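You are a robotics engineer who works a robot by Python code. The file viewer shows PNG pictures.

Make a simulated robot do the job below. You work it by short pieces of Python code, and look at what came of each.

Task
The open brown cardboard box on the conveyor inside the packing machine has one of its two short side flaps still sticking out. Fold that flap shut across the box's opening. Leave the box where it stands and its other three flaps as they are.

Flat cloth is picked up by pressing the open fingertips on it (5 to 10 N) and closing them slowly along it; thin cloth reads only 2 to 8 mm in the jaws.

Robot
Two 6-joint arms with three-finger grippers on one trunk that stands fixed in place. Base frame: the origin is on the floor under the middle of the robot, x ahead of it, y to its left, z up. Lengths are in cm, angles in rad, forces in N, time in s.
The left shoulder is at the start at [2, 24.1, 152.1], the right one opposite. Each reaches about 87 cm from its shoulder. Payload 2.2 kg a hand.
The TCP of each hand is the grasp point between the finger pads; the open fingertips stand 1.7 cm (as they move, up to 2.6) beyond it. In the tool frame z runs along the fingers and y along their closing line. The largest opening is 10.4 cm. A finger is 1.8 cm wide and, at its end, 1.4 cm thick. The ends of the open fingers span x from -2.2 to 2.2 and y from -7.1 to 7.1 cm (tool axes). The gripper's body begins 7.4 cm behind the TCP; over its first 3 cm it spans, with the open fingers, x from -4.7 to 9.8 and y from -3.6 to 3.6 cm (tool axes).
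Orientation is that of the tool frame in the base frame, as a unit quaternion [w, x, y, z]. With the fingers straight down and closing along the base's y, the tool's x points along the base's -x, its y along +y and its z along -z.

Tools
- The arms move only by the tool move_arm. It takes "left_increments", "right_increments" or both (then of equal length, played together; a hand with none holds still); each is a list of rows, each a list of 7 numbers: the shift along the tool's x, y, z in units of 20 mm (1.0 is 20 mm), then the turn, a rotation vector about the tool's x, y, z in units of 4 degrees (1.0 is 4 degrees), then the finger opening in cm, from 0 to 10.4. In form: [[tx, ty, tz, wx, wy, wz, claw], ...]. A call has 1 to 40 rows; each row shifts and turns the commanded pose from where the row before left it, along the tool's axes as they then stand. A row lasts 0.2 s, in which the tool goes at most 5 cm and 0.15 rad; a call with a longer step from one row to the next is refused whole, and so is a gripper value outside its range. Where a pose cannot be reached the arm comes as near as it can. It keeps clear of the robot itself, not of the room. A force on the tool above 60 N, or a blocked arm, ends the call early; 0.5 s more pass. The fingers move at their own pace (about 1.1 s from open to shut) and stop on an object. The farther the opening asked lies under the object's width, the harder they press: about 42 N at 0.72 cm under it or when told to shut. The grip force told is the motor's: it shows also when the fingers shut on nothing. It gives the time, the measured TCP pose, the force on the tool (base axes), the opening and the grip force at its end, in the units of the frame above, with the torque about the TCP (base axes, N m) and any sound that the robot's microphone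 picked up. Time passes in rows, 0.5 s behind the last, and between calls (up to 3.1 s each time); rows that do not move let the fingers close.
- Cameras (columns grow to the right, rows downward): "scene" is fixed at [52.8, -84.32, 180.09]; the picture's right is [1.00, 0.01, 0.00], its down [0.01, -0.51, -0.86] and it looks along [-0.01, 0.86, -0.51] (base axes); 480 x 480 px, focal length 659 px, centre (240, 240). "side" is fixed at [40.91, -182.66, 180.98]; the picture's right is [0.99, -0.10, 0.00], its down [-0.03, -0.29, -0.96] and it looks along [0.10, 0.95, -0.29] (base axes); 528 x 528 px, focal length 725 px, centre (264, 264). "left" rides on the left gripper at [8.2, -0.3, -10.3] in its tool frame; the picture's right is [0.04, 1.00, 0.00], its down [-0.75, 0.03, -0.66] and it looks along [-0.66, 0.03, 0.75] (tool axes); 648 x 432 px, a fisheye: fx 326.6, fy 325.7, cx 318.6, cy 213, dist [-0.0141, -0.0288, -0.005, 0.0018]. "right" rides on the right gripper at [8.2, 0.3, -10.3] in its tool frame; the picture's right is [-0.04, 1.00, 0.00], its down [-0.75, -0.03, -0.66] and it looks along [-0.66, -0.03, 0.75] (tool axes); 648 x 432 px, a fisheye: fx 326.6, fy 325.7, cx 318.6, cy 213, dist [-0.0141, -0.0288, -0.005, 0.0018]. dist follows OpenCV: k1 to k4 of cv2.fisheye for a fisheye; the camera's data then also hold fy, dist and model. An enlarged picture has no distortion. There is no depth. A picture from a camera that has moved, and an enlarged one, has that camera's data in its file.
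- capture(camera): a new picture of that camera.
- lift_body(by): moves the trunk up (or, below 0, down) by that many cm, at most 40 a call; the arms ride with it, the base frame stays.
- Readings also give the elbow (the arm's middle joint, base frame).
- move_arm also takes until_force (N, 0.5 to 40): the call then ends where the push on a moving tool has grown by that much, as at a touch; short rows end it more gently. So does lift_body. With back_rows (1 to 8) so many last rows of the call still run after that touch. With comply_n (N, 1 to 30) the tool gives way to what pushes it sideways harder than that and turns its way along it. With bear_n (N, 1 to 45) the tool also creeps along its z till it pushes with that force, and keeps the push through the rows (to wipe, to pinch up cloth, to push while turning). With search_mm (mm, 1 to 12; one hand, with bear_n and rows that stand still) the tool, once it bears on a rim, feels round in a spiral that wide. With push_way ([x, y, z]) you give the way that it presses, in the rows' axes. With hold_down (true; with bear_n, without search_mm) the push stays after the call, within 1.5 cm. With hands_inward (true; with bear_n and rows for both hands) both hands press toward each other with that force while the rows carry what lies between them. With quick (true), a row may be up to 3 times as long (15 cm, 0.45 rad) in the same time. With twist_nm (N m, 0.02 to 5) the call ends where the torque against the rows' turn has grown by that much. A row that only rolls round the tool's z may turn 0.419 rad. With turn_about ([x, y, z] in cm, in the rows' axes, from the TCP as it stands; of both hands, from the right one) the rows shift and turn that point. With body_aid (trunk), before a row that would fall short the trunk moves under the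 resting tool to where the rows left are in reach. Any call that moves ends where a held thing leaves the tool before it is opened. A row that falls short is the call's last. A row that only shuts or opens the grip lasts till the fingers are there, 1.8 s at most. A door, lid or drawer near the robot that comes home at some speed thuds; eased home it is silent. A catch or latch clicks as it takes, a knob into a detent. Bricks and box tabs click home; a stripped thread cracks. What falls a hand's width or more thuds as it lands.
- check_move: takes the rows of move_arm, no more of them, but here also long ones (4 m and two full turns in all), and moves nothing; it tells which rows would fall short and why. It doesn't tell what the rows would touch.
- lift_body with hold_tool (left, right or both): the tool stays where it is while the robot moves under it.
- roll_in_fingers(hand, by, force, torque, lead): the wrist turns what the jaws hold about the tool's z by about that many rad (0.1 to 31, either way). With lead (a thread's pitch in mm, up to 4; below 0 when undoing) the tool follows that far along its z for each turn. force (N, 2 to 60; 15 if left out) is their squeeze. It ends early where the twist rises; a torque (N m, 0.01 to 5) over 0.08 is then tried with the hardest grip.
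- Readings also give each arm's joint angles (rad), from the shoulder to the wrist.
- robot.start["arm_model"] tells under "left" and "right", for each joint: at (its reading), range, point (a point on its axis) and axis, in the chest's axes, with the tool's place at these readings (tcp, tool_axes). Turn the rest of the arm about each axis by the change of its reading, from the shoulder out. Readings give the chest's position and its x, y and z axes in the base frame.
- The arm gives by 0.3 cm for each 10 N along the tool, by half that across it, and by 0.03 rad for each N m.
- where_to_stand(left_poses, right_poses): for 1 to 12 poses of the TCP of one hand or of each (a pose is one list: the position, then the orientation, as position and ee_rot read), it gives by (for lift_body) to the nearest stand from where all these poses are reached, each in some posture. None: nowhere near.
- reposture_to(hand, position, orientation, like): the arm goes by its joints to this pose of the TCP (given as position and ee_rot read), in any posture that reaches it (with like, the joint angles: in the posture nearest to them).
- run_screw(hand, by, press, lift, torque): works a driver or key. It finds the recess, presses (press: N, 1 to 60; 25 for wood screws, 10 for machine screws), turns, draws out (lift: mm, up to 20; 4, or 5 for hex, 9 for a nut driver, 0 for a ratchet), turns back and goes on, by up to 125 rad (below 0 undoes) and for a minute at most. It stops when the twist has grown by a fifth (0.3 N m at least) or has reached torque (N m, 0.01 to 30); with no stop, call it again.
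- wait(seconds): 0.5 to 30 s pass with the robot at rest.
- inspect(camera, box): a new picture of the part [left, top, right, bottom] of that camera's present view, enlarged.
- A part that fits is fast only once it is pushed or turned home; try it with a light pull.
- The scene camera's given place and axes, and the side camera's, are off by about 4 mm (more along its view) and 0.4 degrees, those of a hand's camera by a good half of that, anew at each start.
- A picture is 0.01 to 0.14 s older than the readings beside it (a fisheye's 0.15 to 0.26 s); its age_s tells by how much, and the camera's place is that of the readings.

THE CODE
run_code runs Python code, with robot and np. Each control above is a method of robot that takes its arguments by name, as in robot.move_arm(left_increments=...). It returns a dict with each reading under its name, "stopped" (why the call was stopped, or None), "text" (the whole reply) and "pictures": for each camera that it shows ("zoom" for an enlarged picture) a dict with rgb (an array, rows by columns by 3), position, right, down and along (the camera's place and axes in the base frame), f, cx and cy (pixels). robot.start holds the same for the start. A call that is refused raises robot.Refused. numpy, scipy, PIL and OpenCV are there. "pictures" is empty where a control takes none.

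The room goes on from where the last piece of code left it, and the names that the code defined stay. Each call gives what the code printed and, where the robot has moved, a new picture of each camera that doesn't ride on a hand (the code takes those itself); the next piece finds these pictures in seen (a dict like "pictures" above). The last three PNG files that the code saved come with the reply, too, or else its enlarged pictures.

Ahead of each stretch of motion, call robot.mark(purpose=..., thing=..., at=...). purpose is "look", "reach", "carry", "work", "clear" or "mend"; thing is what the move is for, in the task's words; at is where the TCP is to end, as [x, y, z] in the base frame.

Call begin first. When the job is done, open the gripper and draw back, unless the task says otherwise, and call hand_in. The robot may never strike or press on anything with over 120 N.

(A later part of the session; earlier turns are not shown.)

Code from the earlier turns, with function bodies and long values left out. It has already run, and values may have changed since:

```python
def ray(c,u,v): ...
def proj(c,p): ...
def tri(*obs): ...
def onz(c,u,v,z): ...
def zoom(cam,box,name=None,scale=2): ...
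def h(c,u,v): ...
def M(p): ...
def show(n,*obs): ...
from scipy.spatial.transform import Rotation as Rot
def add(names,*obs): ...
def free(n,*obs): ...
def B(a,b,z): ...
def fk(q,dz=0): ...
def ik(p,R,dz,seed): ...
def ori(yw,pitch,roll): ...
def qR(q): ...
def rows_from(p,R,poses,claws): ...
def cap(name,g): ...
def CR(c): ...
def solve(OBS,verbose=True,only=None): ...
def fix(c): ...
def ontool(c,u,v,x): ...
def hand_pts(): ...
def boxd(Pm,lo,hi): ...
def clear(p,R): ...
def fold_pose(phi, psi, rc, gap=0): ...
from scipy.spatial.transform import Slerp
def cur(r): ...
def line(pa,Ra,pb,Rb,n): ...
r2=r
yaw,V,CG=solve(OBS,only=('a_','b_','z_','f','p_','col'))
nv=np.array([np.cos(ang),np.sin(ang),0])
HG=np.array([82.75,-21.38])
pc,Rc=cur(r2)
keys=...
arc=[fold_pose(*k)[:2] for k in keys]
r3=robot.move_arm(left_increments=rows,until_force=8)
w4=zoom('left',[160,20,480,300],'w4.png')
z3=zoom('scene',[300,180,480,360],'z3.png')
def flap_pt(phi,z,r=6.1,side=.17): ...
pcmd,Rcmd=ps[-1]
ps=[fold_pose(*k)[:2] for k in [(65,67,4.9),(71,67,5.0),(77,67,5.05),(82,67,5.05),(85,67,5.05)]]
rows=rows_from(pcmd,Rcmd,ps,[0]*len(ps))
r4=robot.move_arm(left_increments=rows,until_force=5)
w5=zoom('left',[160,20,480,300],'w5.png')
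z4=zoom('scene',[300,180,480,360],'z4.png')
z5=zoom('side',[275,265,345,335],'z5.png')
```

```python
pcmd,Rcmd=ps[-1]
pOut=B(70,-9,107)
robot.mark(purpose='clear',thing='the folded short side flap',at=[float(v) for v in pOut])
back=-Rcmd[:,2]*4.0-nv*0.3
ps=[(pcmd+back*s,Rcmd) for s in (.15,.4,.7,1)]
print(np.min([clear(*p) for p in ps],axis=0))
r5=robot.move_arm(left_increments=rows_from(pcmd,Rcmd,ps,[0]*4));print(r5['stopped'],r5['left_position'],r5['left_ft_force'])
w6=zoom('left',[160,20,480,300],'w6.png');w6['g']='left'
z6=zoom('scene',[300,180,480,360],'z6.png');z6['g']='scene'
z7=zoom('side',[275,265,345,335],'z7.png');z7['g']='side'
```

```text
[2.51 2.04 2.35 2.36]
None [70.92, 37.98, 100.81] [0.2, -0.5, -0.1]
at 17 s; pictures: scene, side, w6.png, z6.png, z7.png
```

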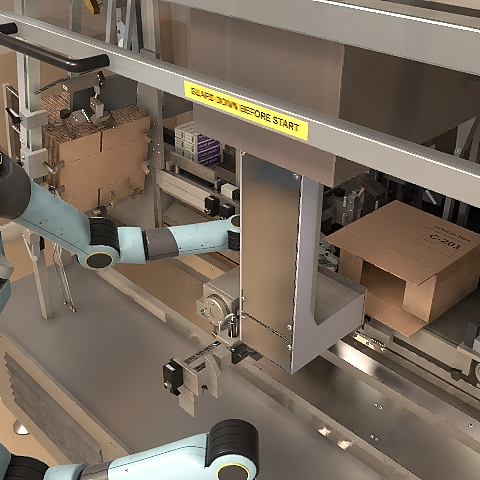

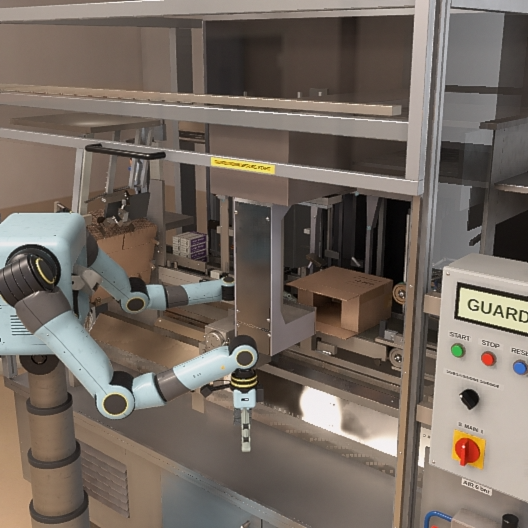

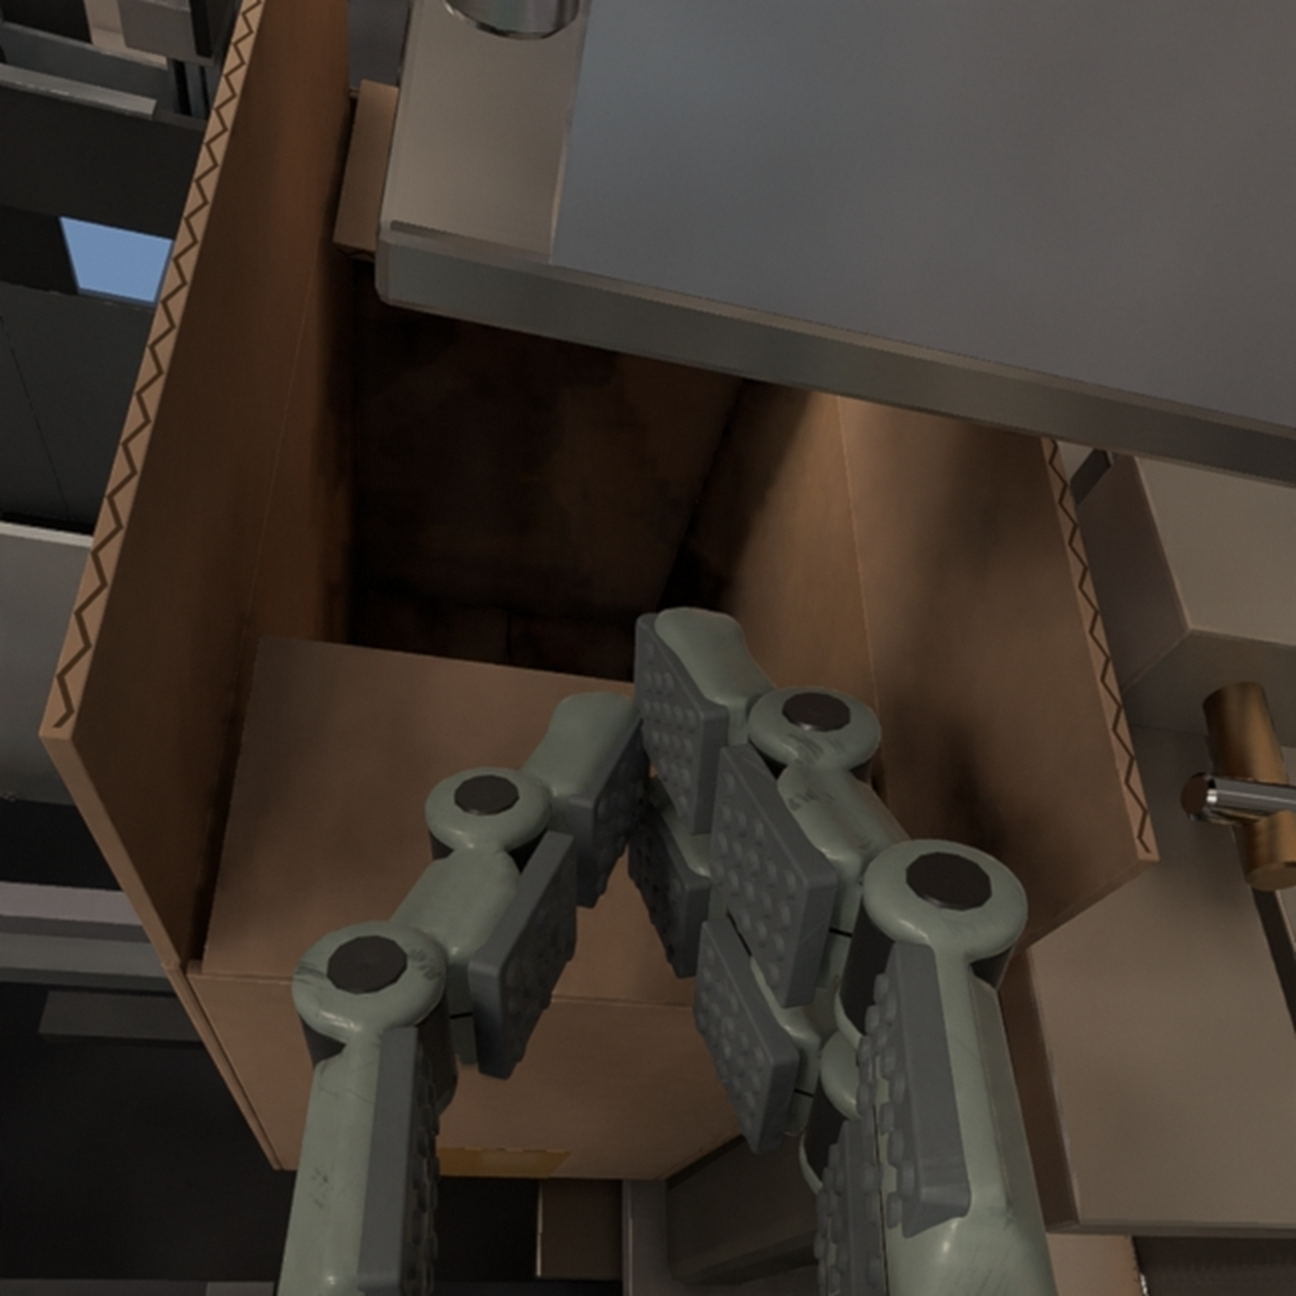

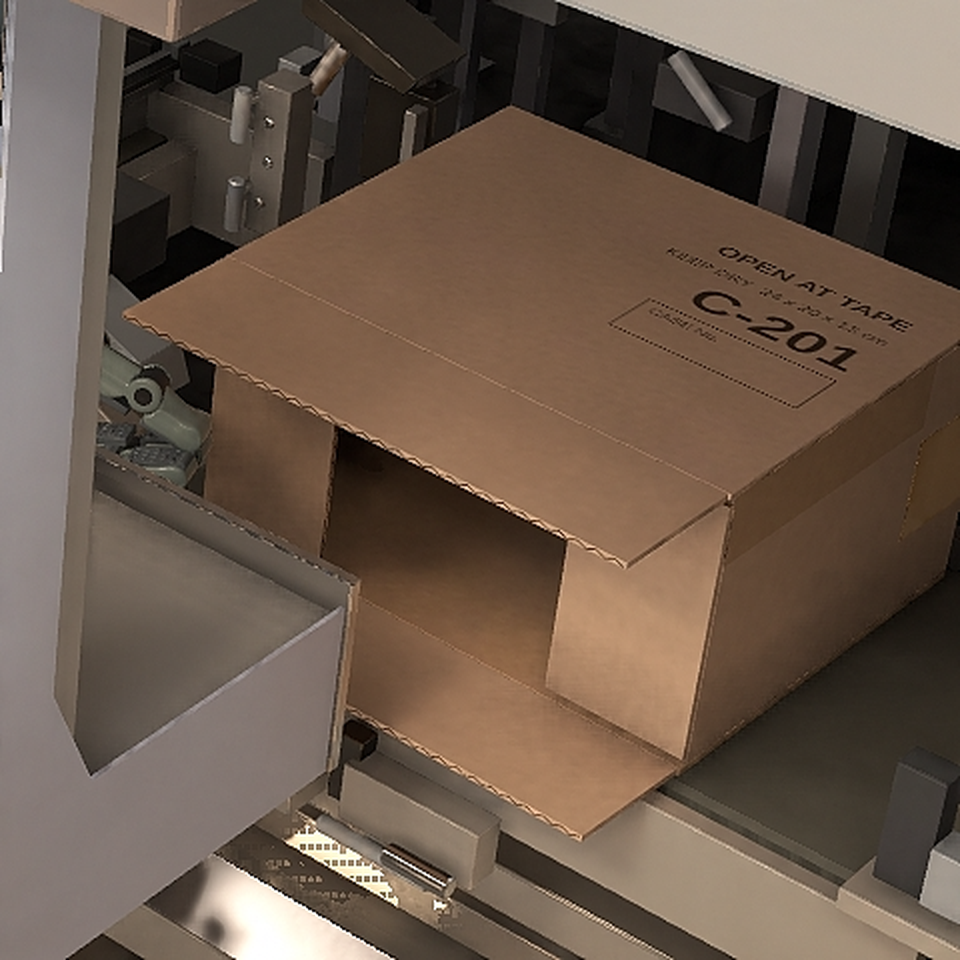

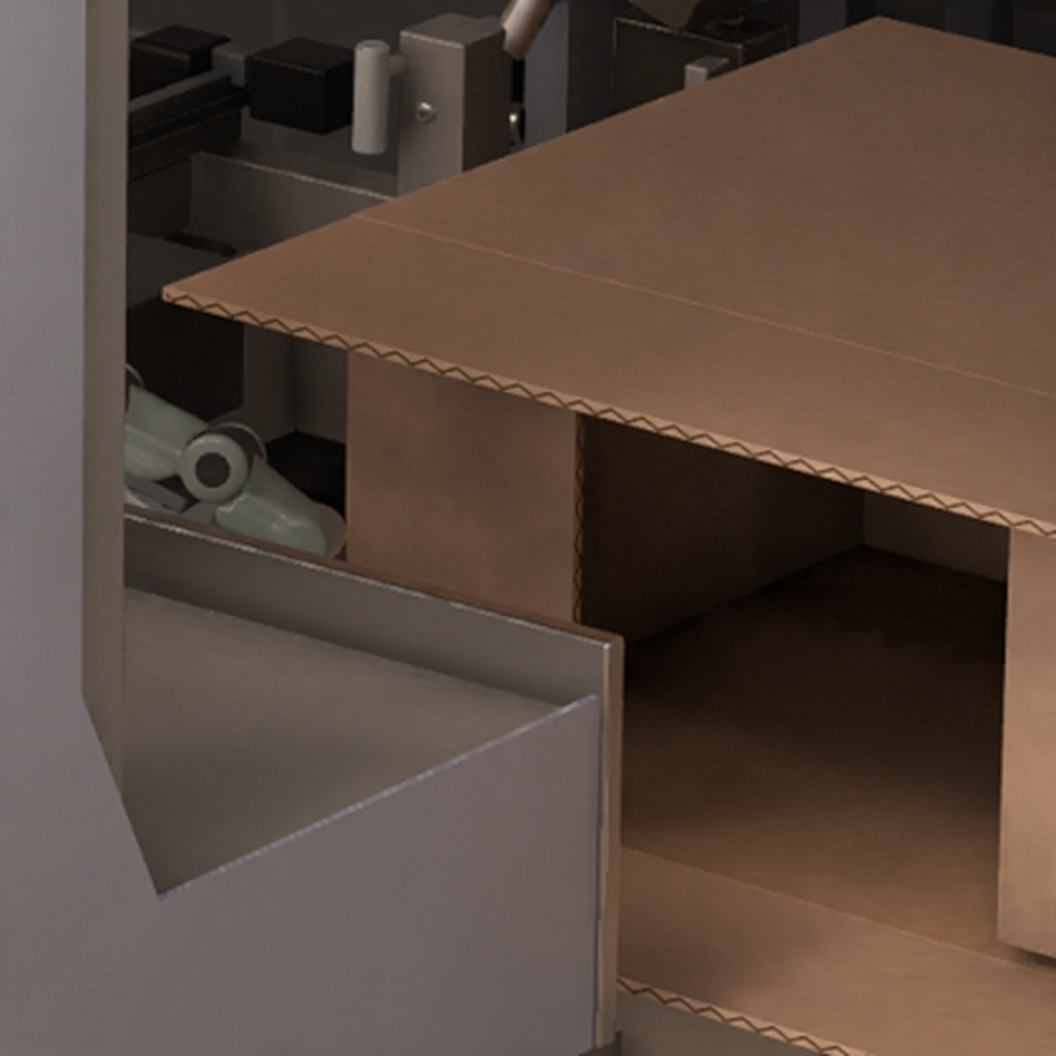

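```python
pcmd,Rcmd=ps[-1]
c1=pcmd-Rcmd[:,2]*10
t=np.linspace(0,1,13)[1:];s=.5*t+.5*(3*t**2-2*t**3)
ps=[((1-k)**2*pcmd+2*k*(1-k)*c1+k*k*pOut,Rcmd) for k in s]
cl=[];q=np.array(r5['left_joint angles']);ok=True
for p,R in ps:
    c=clear(p,R);q,e=ik(p,R,-22,q);el=M(fk(q,-22)[2][3])
    cl.append(10.4 if M(p)[1]>-14.5 else 0);print(M(p),c,el,round(e,2),cl[-1])
    ok&=c.min()>1.2 and e<.05 and el[1]<33
print(ok)
if ok:
    r6=robot.move_arm(left_increments=rows_from(pcmd,Rcmd,ps,cl));print(r6['text'])
    L4=cap('L4.png','left')
    z8=zoom('scene',[300,180,480,360],'z8.png');z9=zoom('side',[270,240,410,380],'z9.png')
```

```text
[ 77.03 -20.46 100.99] [3.15 2.81 3.82 2.59] [ 41.15  14.72 104.5 ] 0.0 0
[ 76.5  -19.27 101.18] [3.28 3.15 4.46 3.18] [ 40.77  16.2  104.13] 0.0 0
[ 75.87 -17.91 101.46] [3.43 3.74 5.4  4.23] [ 40.36  17.94 103.84] 0.0 0
[ 75.16 -16.48 101.84] [3.99 4.47 6.51 5.59] [ 39.95  19.86 103.7 ] 0.0 0
[ 74.4  -15.06 102.33] [4.97 5.21 7.72 7.09] [ 39.58  21.86 103.76] 0.0 0
[ 73.63 -13.71 102.92] [6.15 6.16 9.09 8.58] [ 39.27  23.87 104.03] 0.0 10.4
[ 72.86 -12.49 103.6 ] [ 7.34  7.22 10.5   9.99] [ 39.03  25.82 104.5 ] 0.0 10.4
[ 72.13 -11.44 104.34] [ 8.39  8.26 11.87 11.27] [ 38.89  27.65 105.15] 0.0 10.4
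[ 71.45 -10.56 105.1 ] [ 9.3   9.22 13.14 12.37] [ 38.82  29.28 105.92] 0.0 10.4
[ 70.86  -9.86 105.83] [10.08 10.05 14.23 13.29] [ 38.83  30.68 106.74] 0.0 10.4
[ 70.37  -9.35 106.49] [10.7  10.71 15.13 14.  ] [ 38.88  31.8  107.53] 0.0 10.4
[ 70.  -9. 107.] [11.14 11.18 15.8  14.5 ] [ 38.95  32.62 108.19] 0.0 10.4
True
clock: 19.5
left_position: [56.9, 41.7, 106.83]
left_ee_rot: [-0.318, 0.463, -0.581, 0.589]
left_ft_force: [0.8, 0.3, 0.1]
left_ft_torque: [-0.01, 0.0, 0.01]
left_width: 10.41
left_grasp_force: 0.1
left_joint angles: [0.021, 0.89, 0.0, 1.696, 1.929, -0.354, 0.707]
left_elbow: [5.39, 50.72, 108.35]
right_position: [51.55, -24.12, 89.8]
right_ee_rot: [0.0, 0.0, 1.0, 0.0]
right_ft_force: [0.3, -0.1, 0.3]
right_ft_torque: [0.01, 0.04, -0.02]
right_width: 10.36
right_grasp_force: 0.1
right_joint angles: [0.504, 0.0, 0.0, 1.496, 0.0, -1.981, 0.0]
right_elbow: [21.21, -24.15, 101.0]
left joints allow a turn about the tool's z of: [3.665, -2.269]
trunk travel left (down, up): [-49.3, 24.9]
chest position: [0.65, -0.0, 130.05]
chest axes: [[0.9998, 0.0, -0.0218], [0.0, 1.0, -0.0002], [0.0218, 0.0002, 0.9998]]
at 19 s; pictures: scene, side, L4.png, z8.png, z9.png
```

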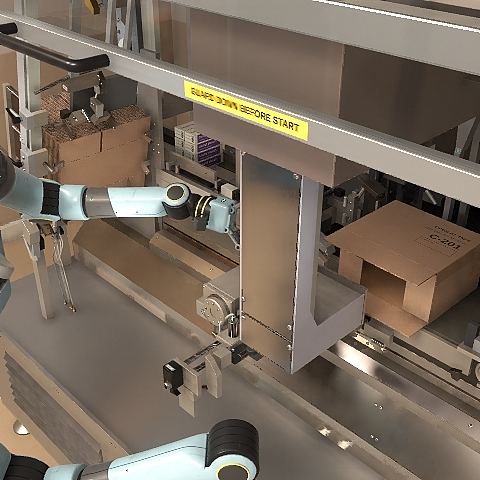

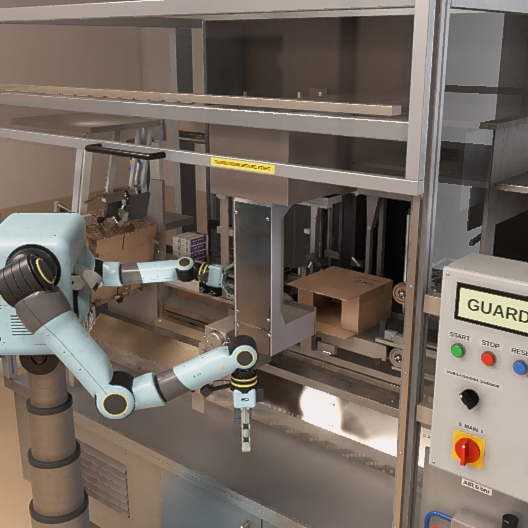

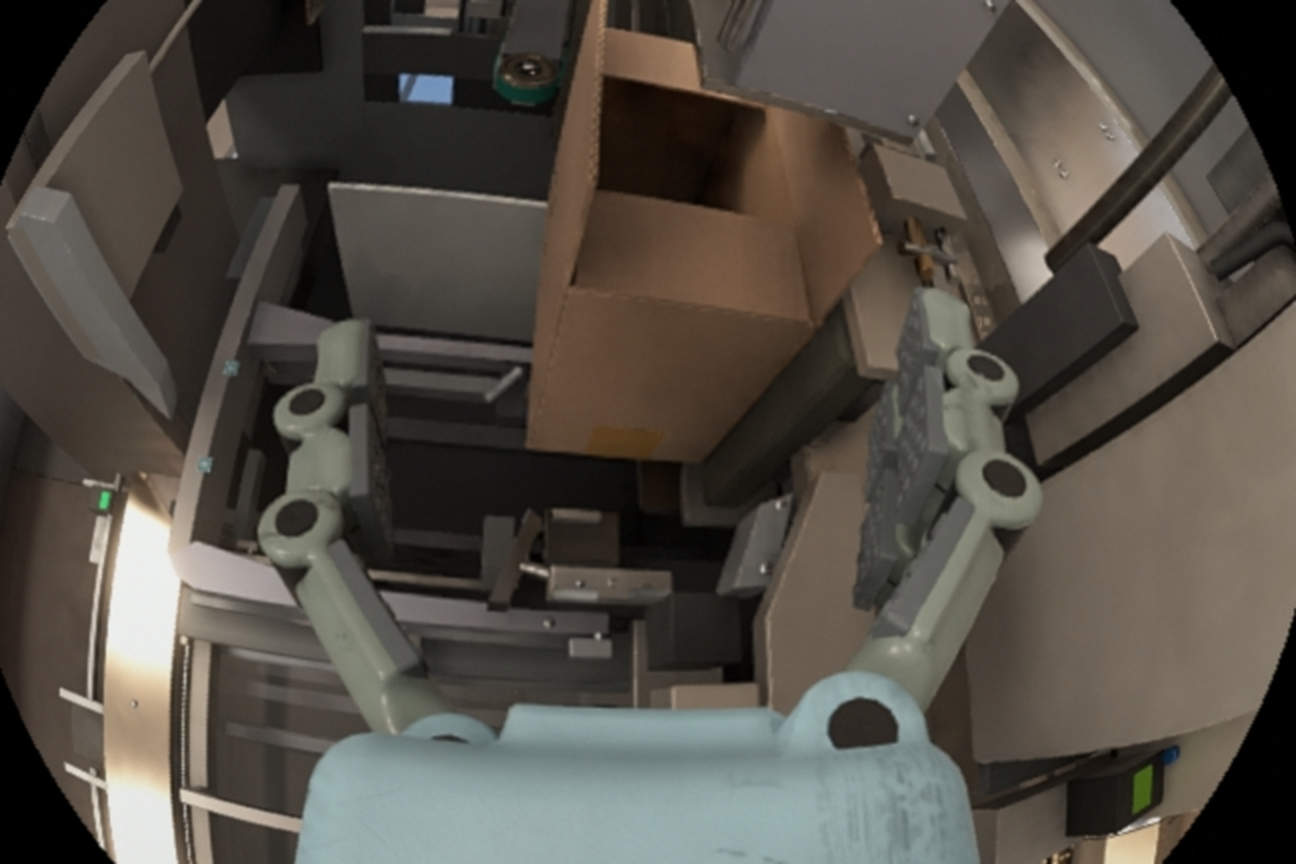

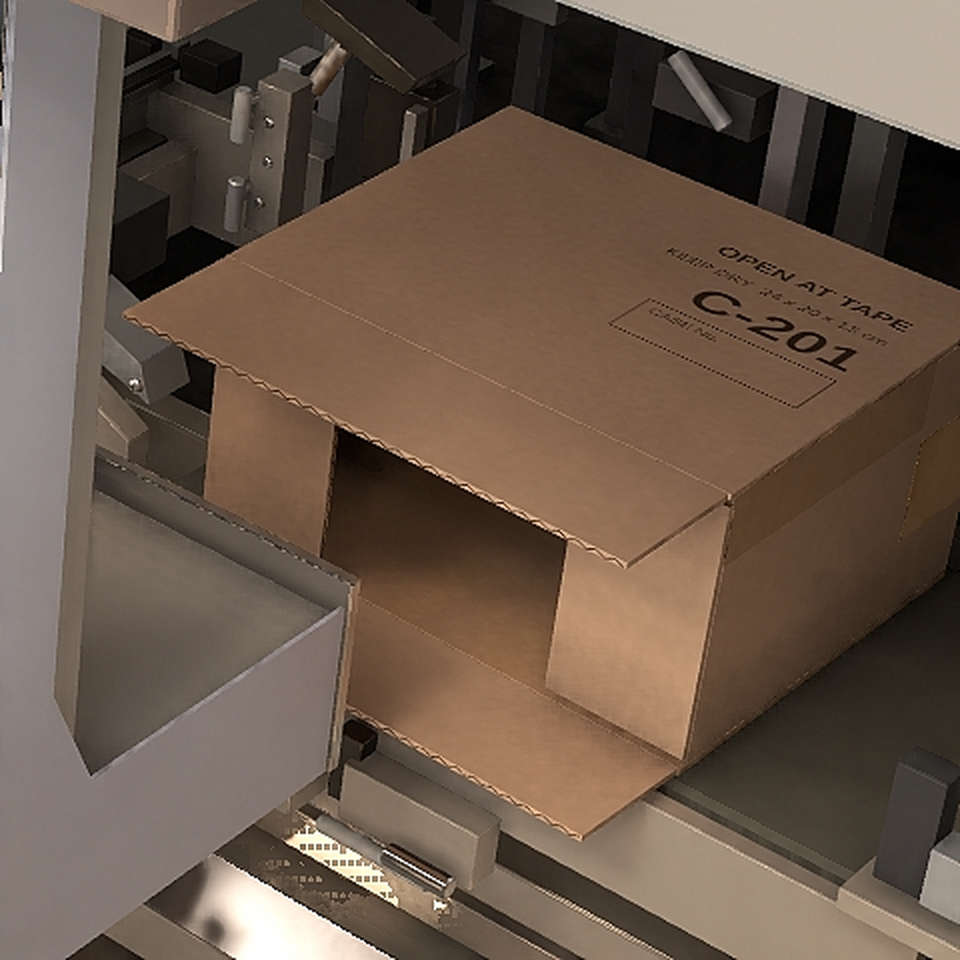

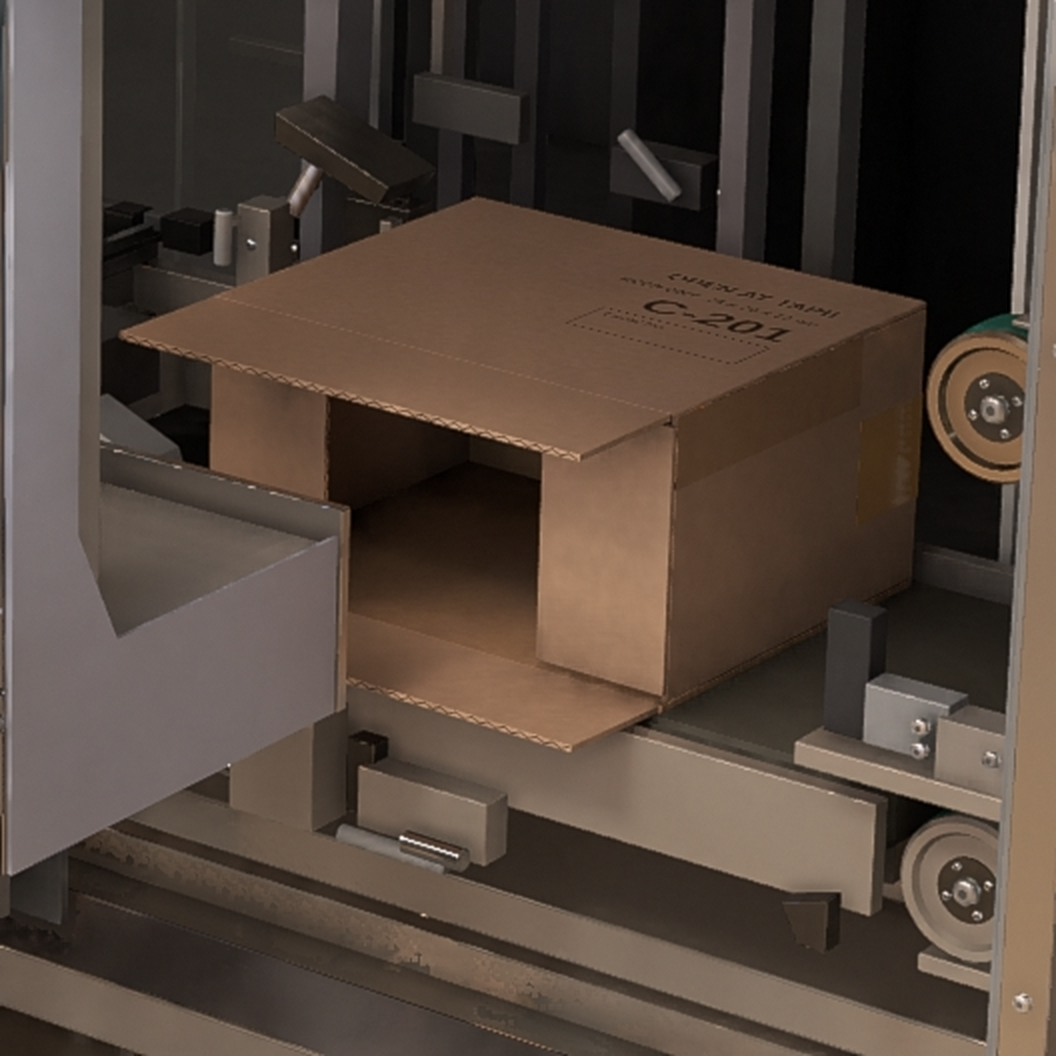

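Request:
hand_in()

```text
Handed in.
```

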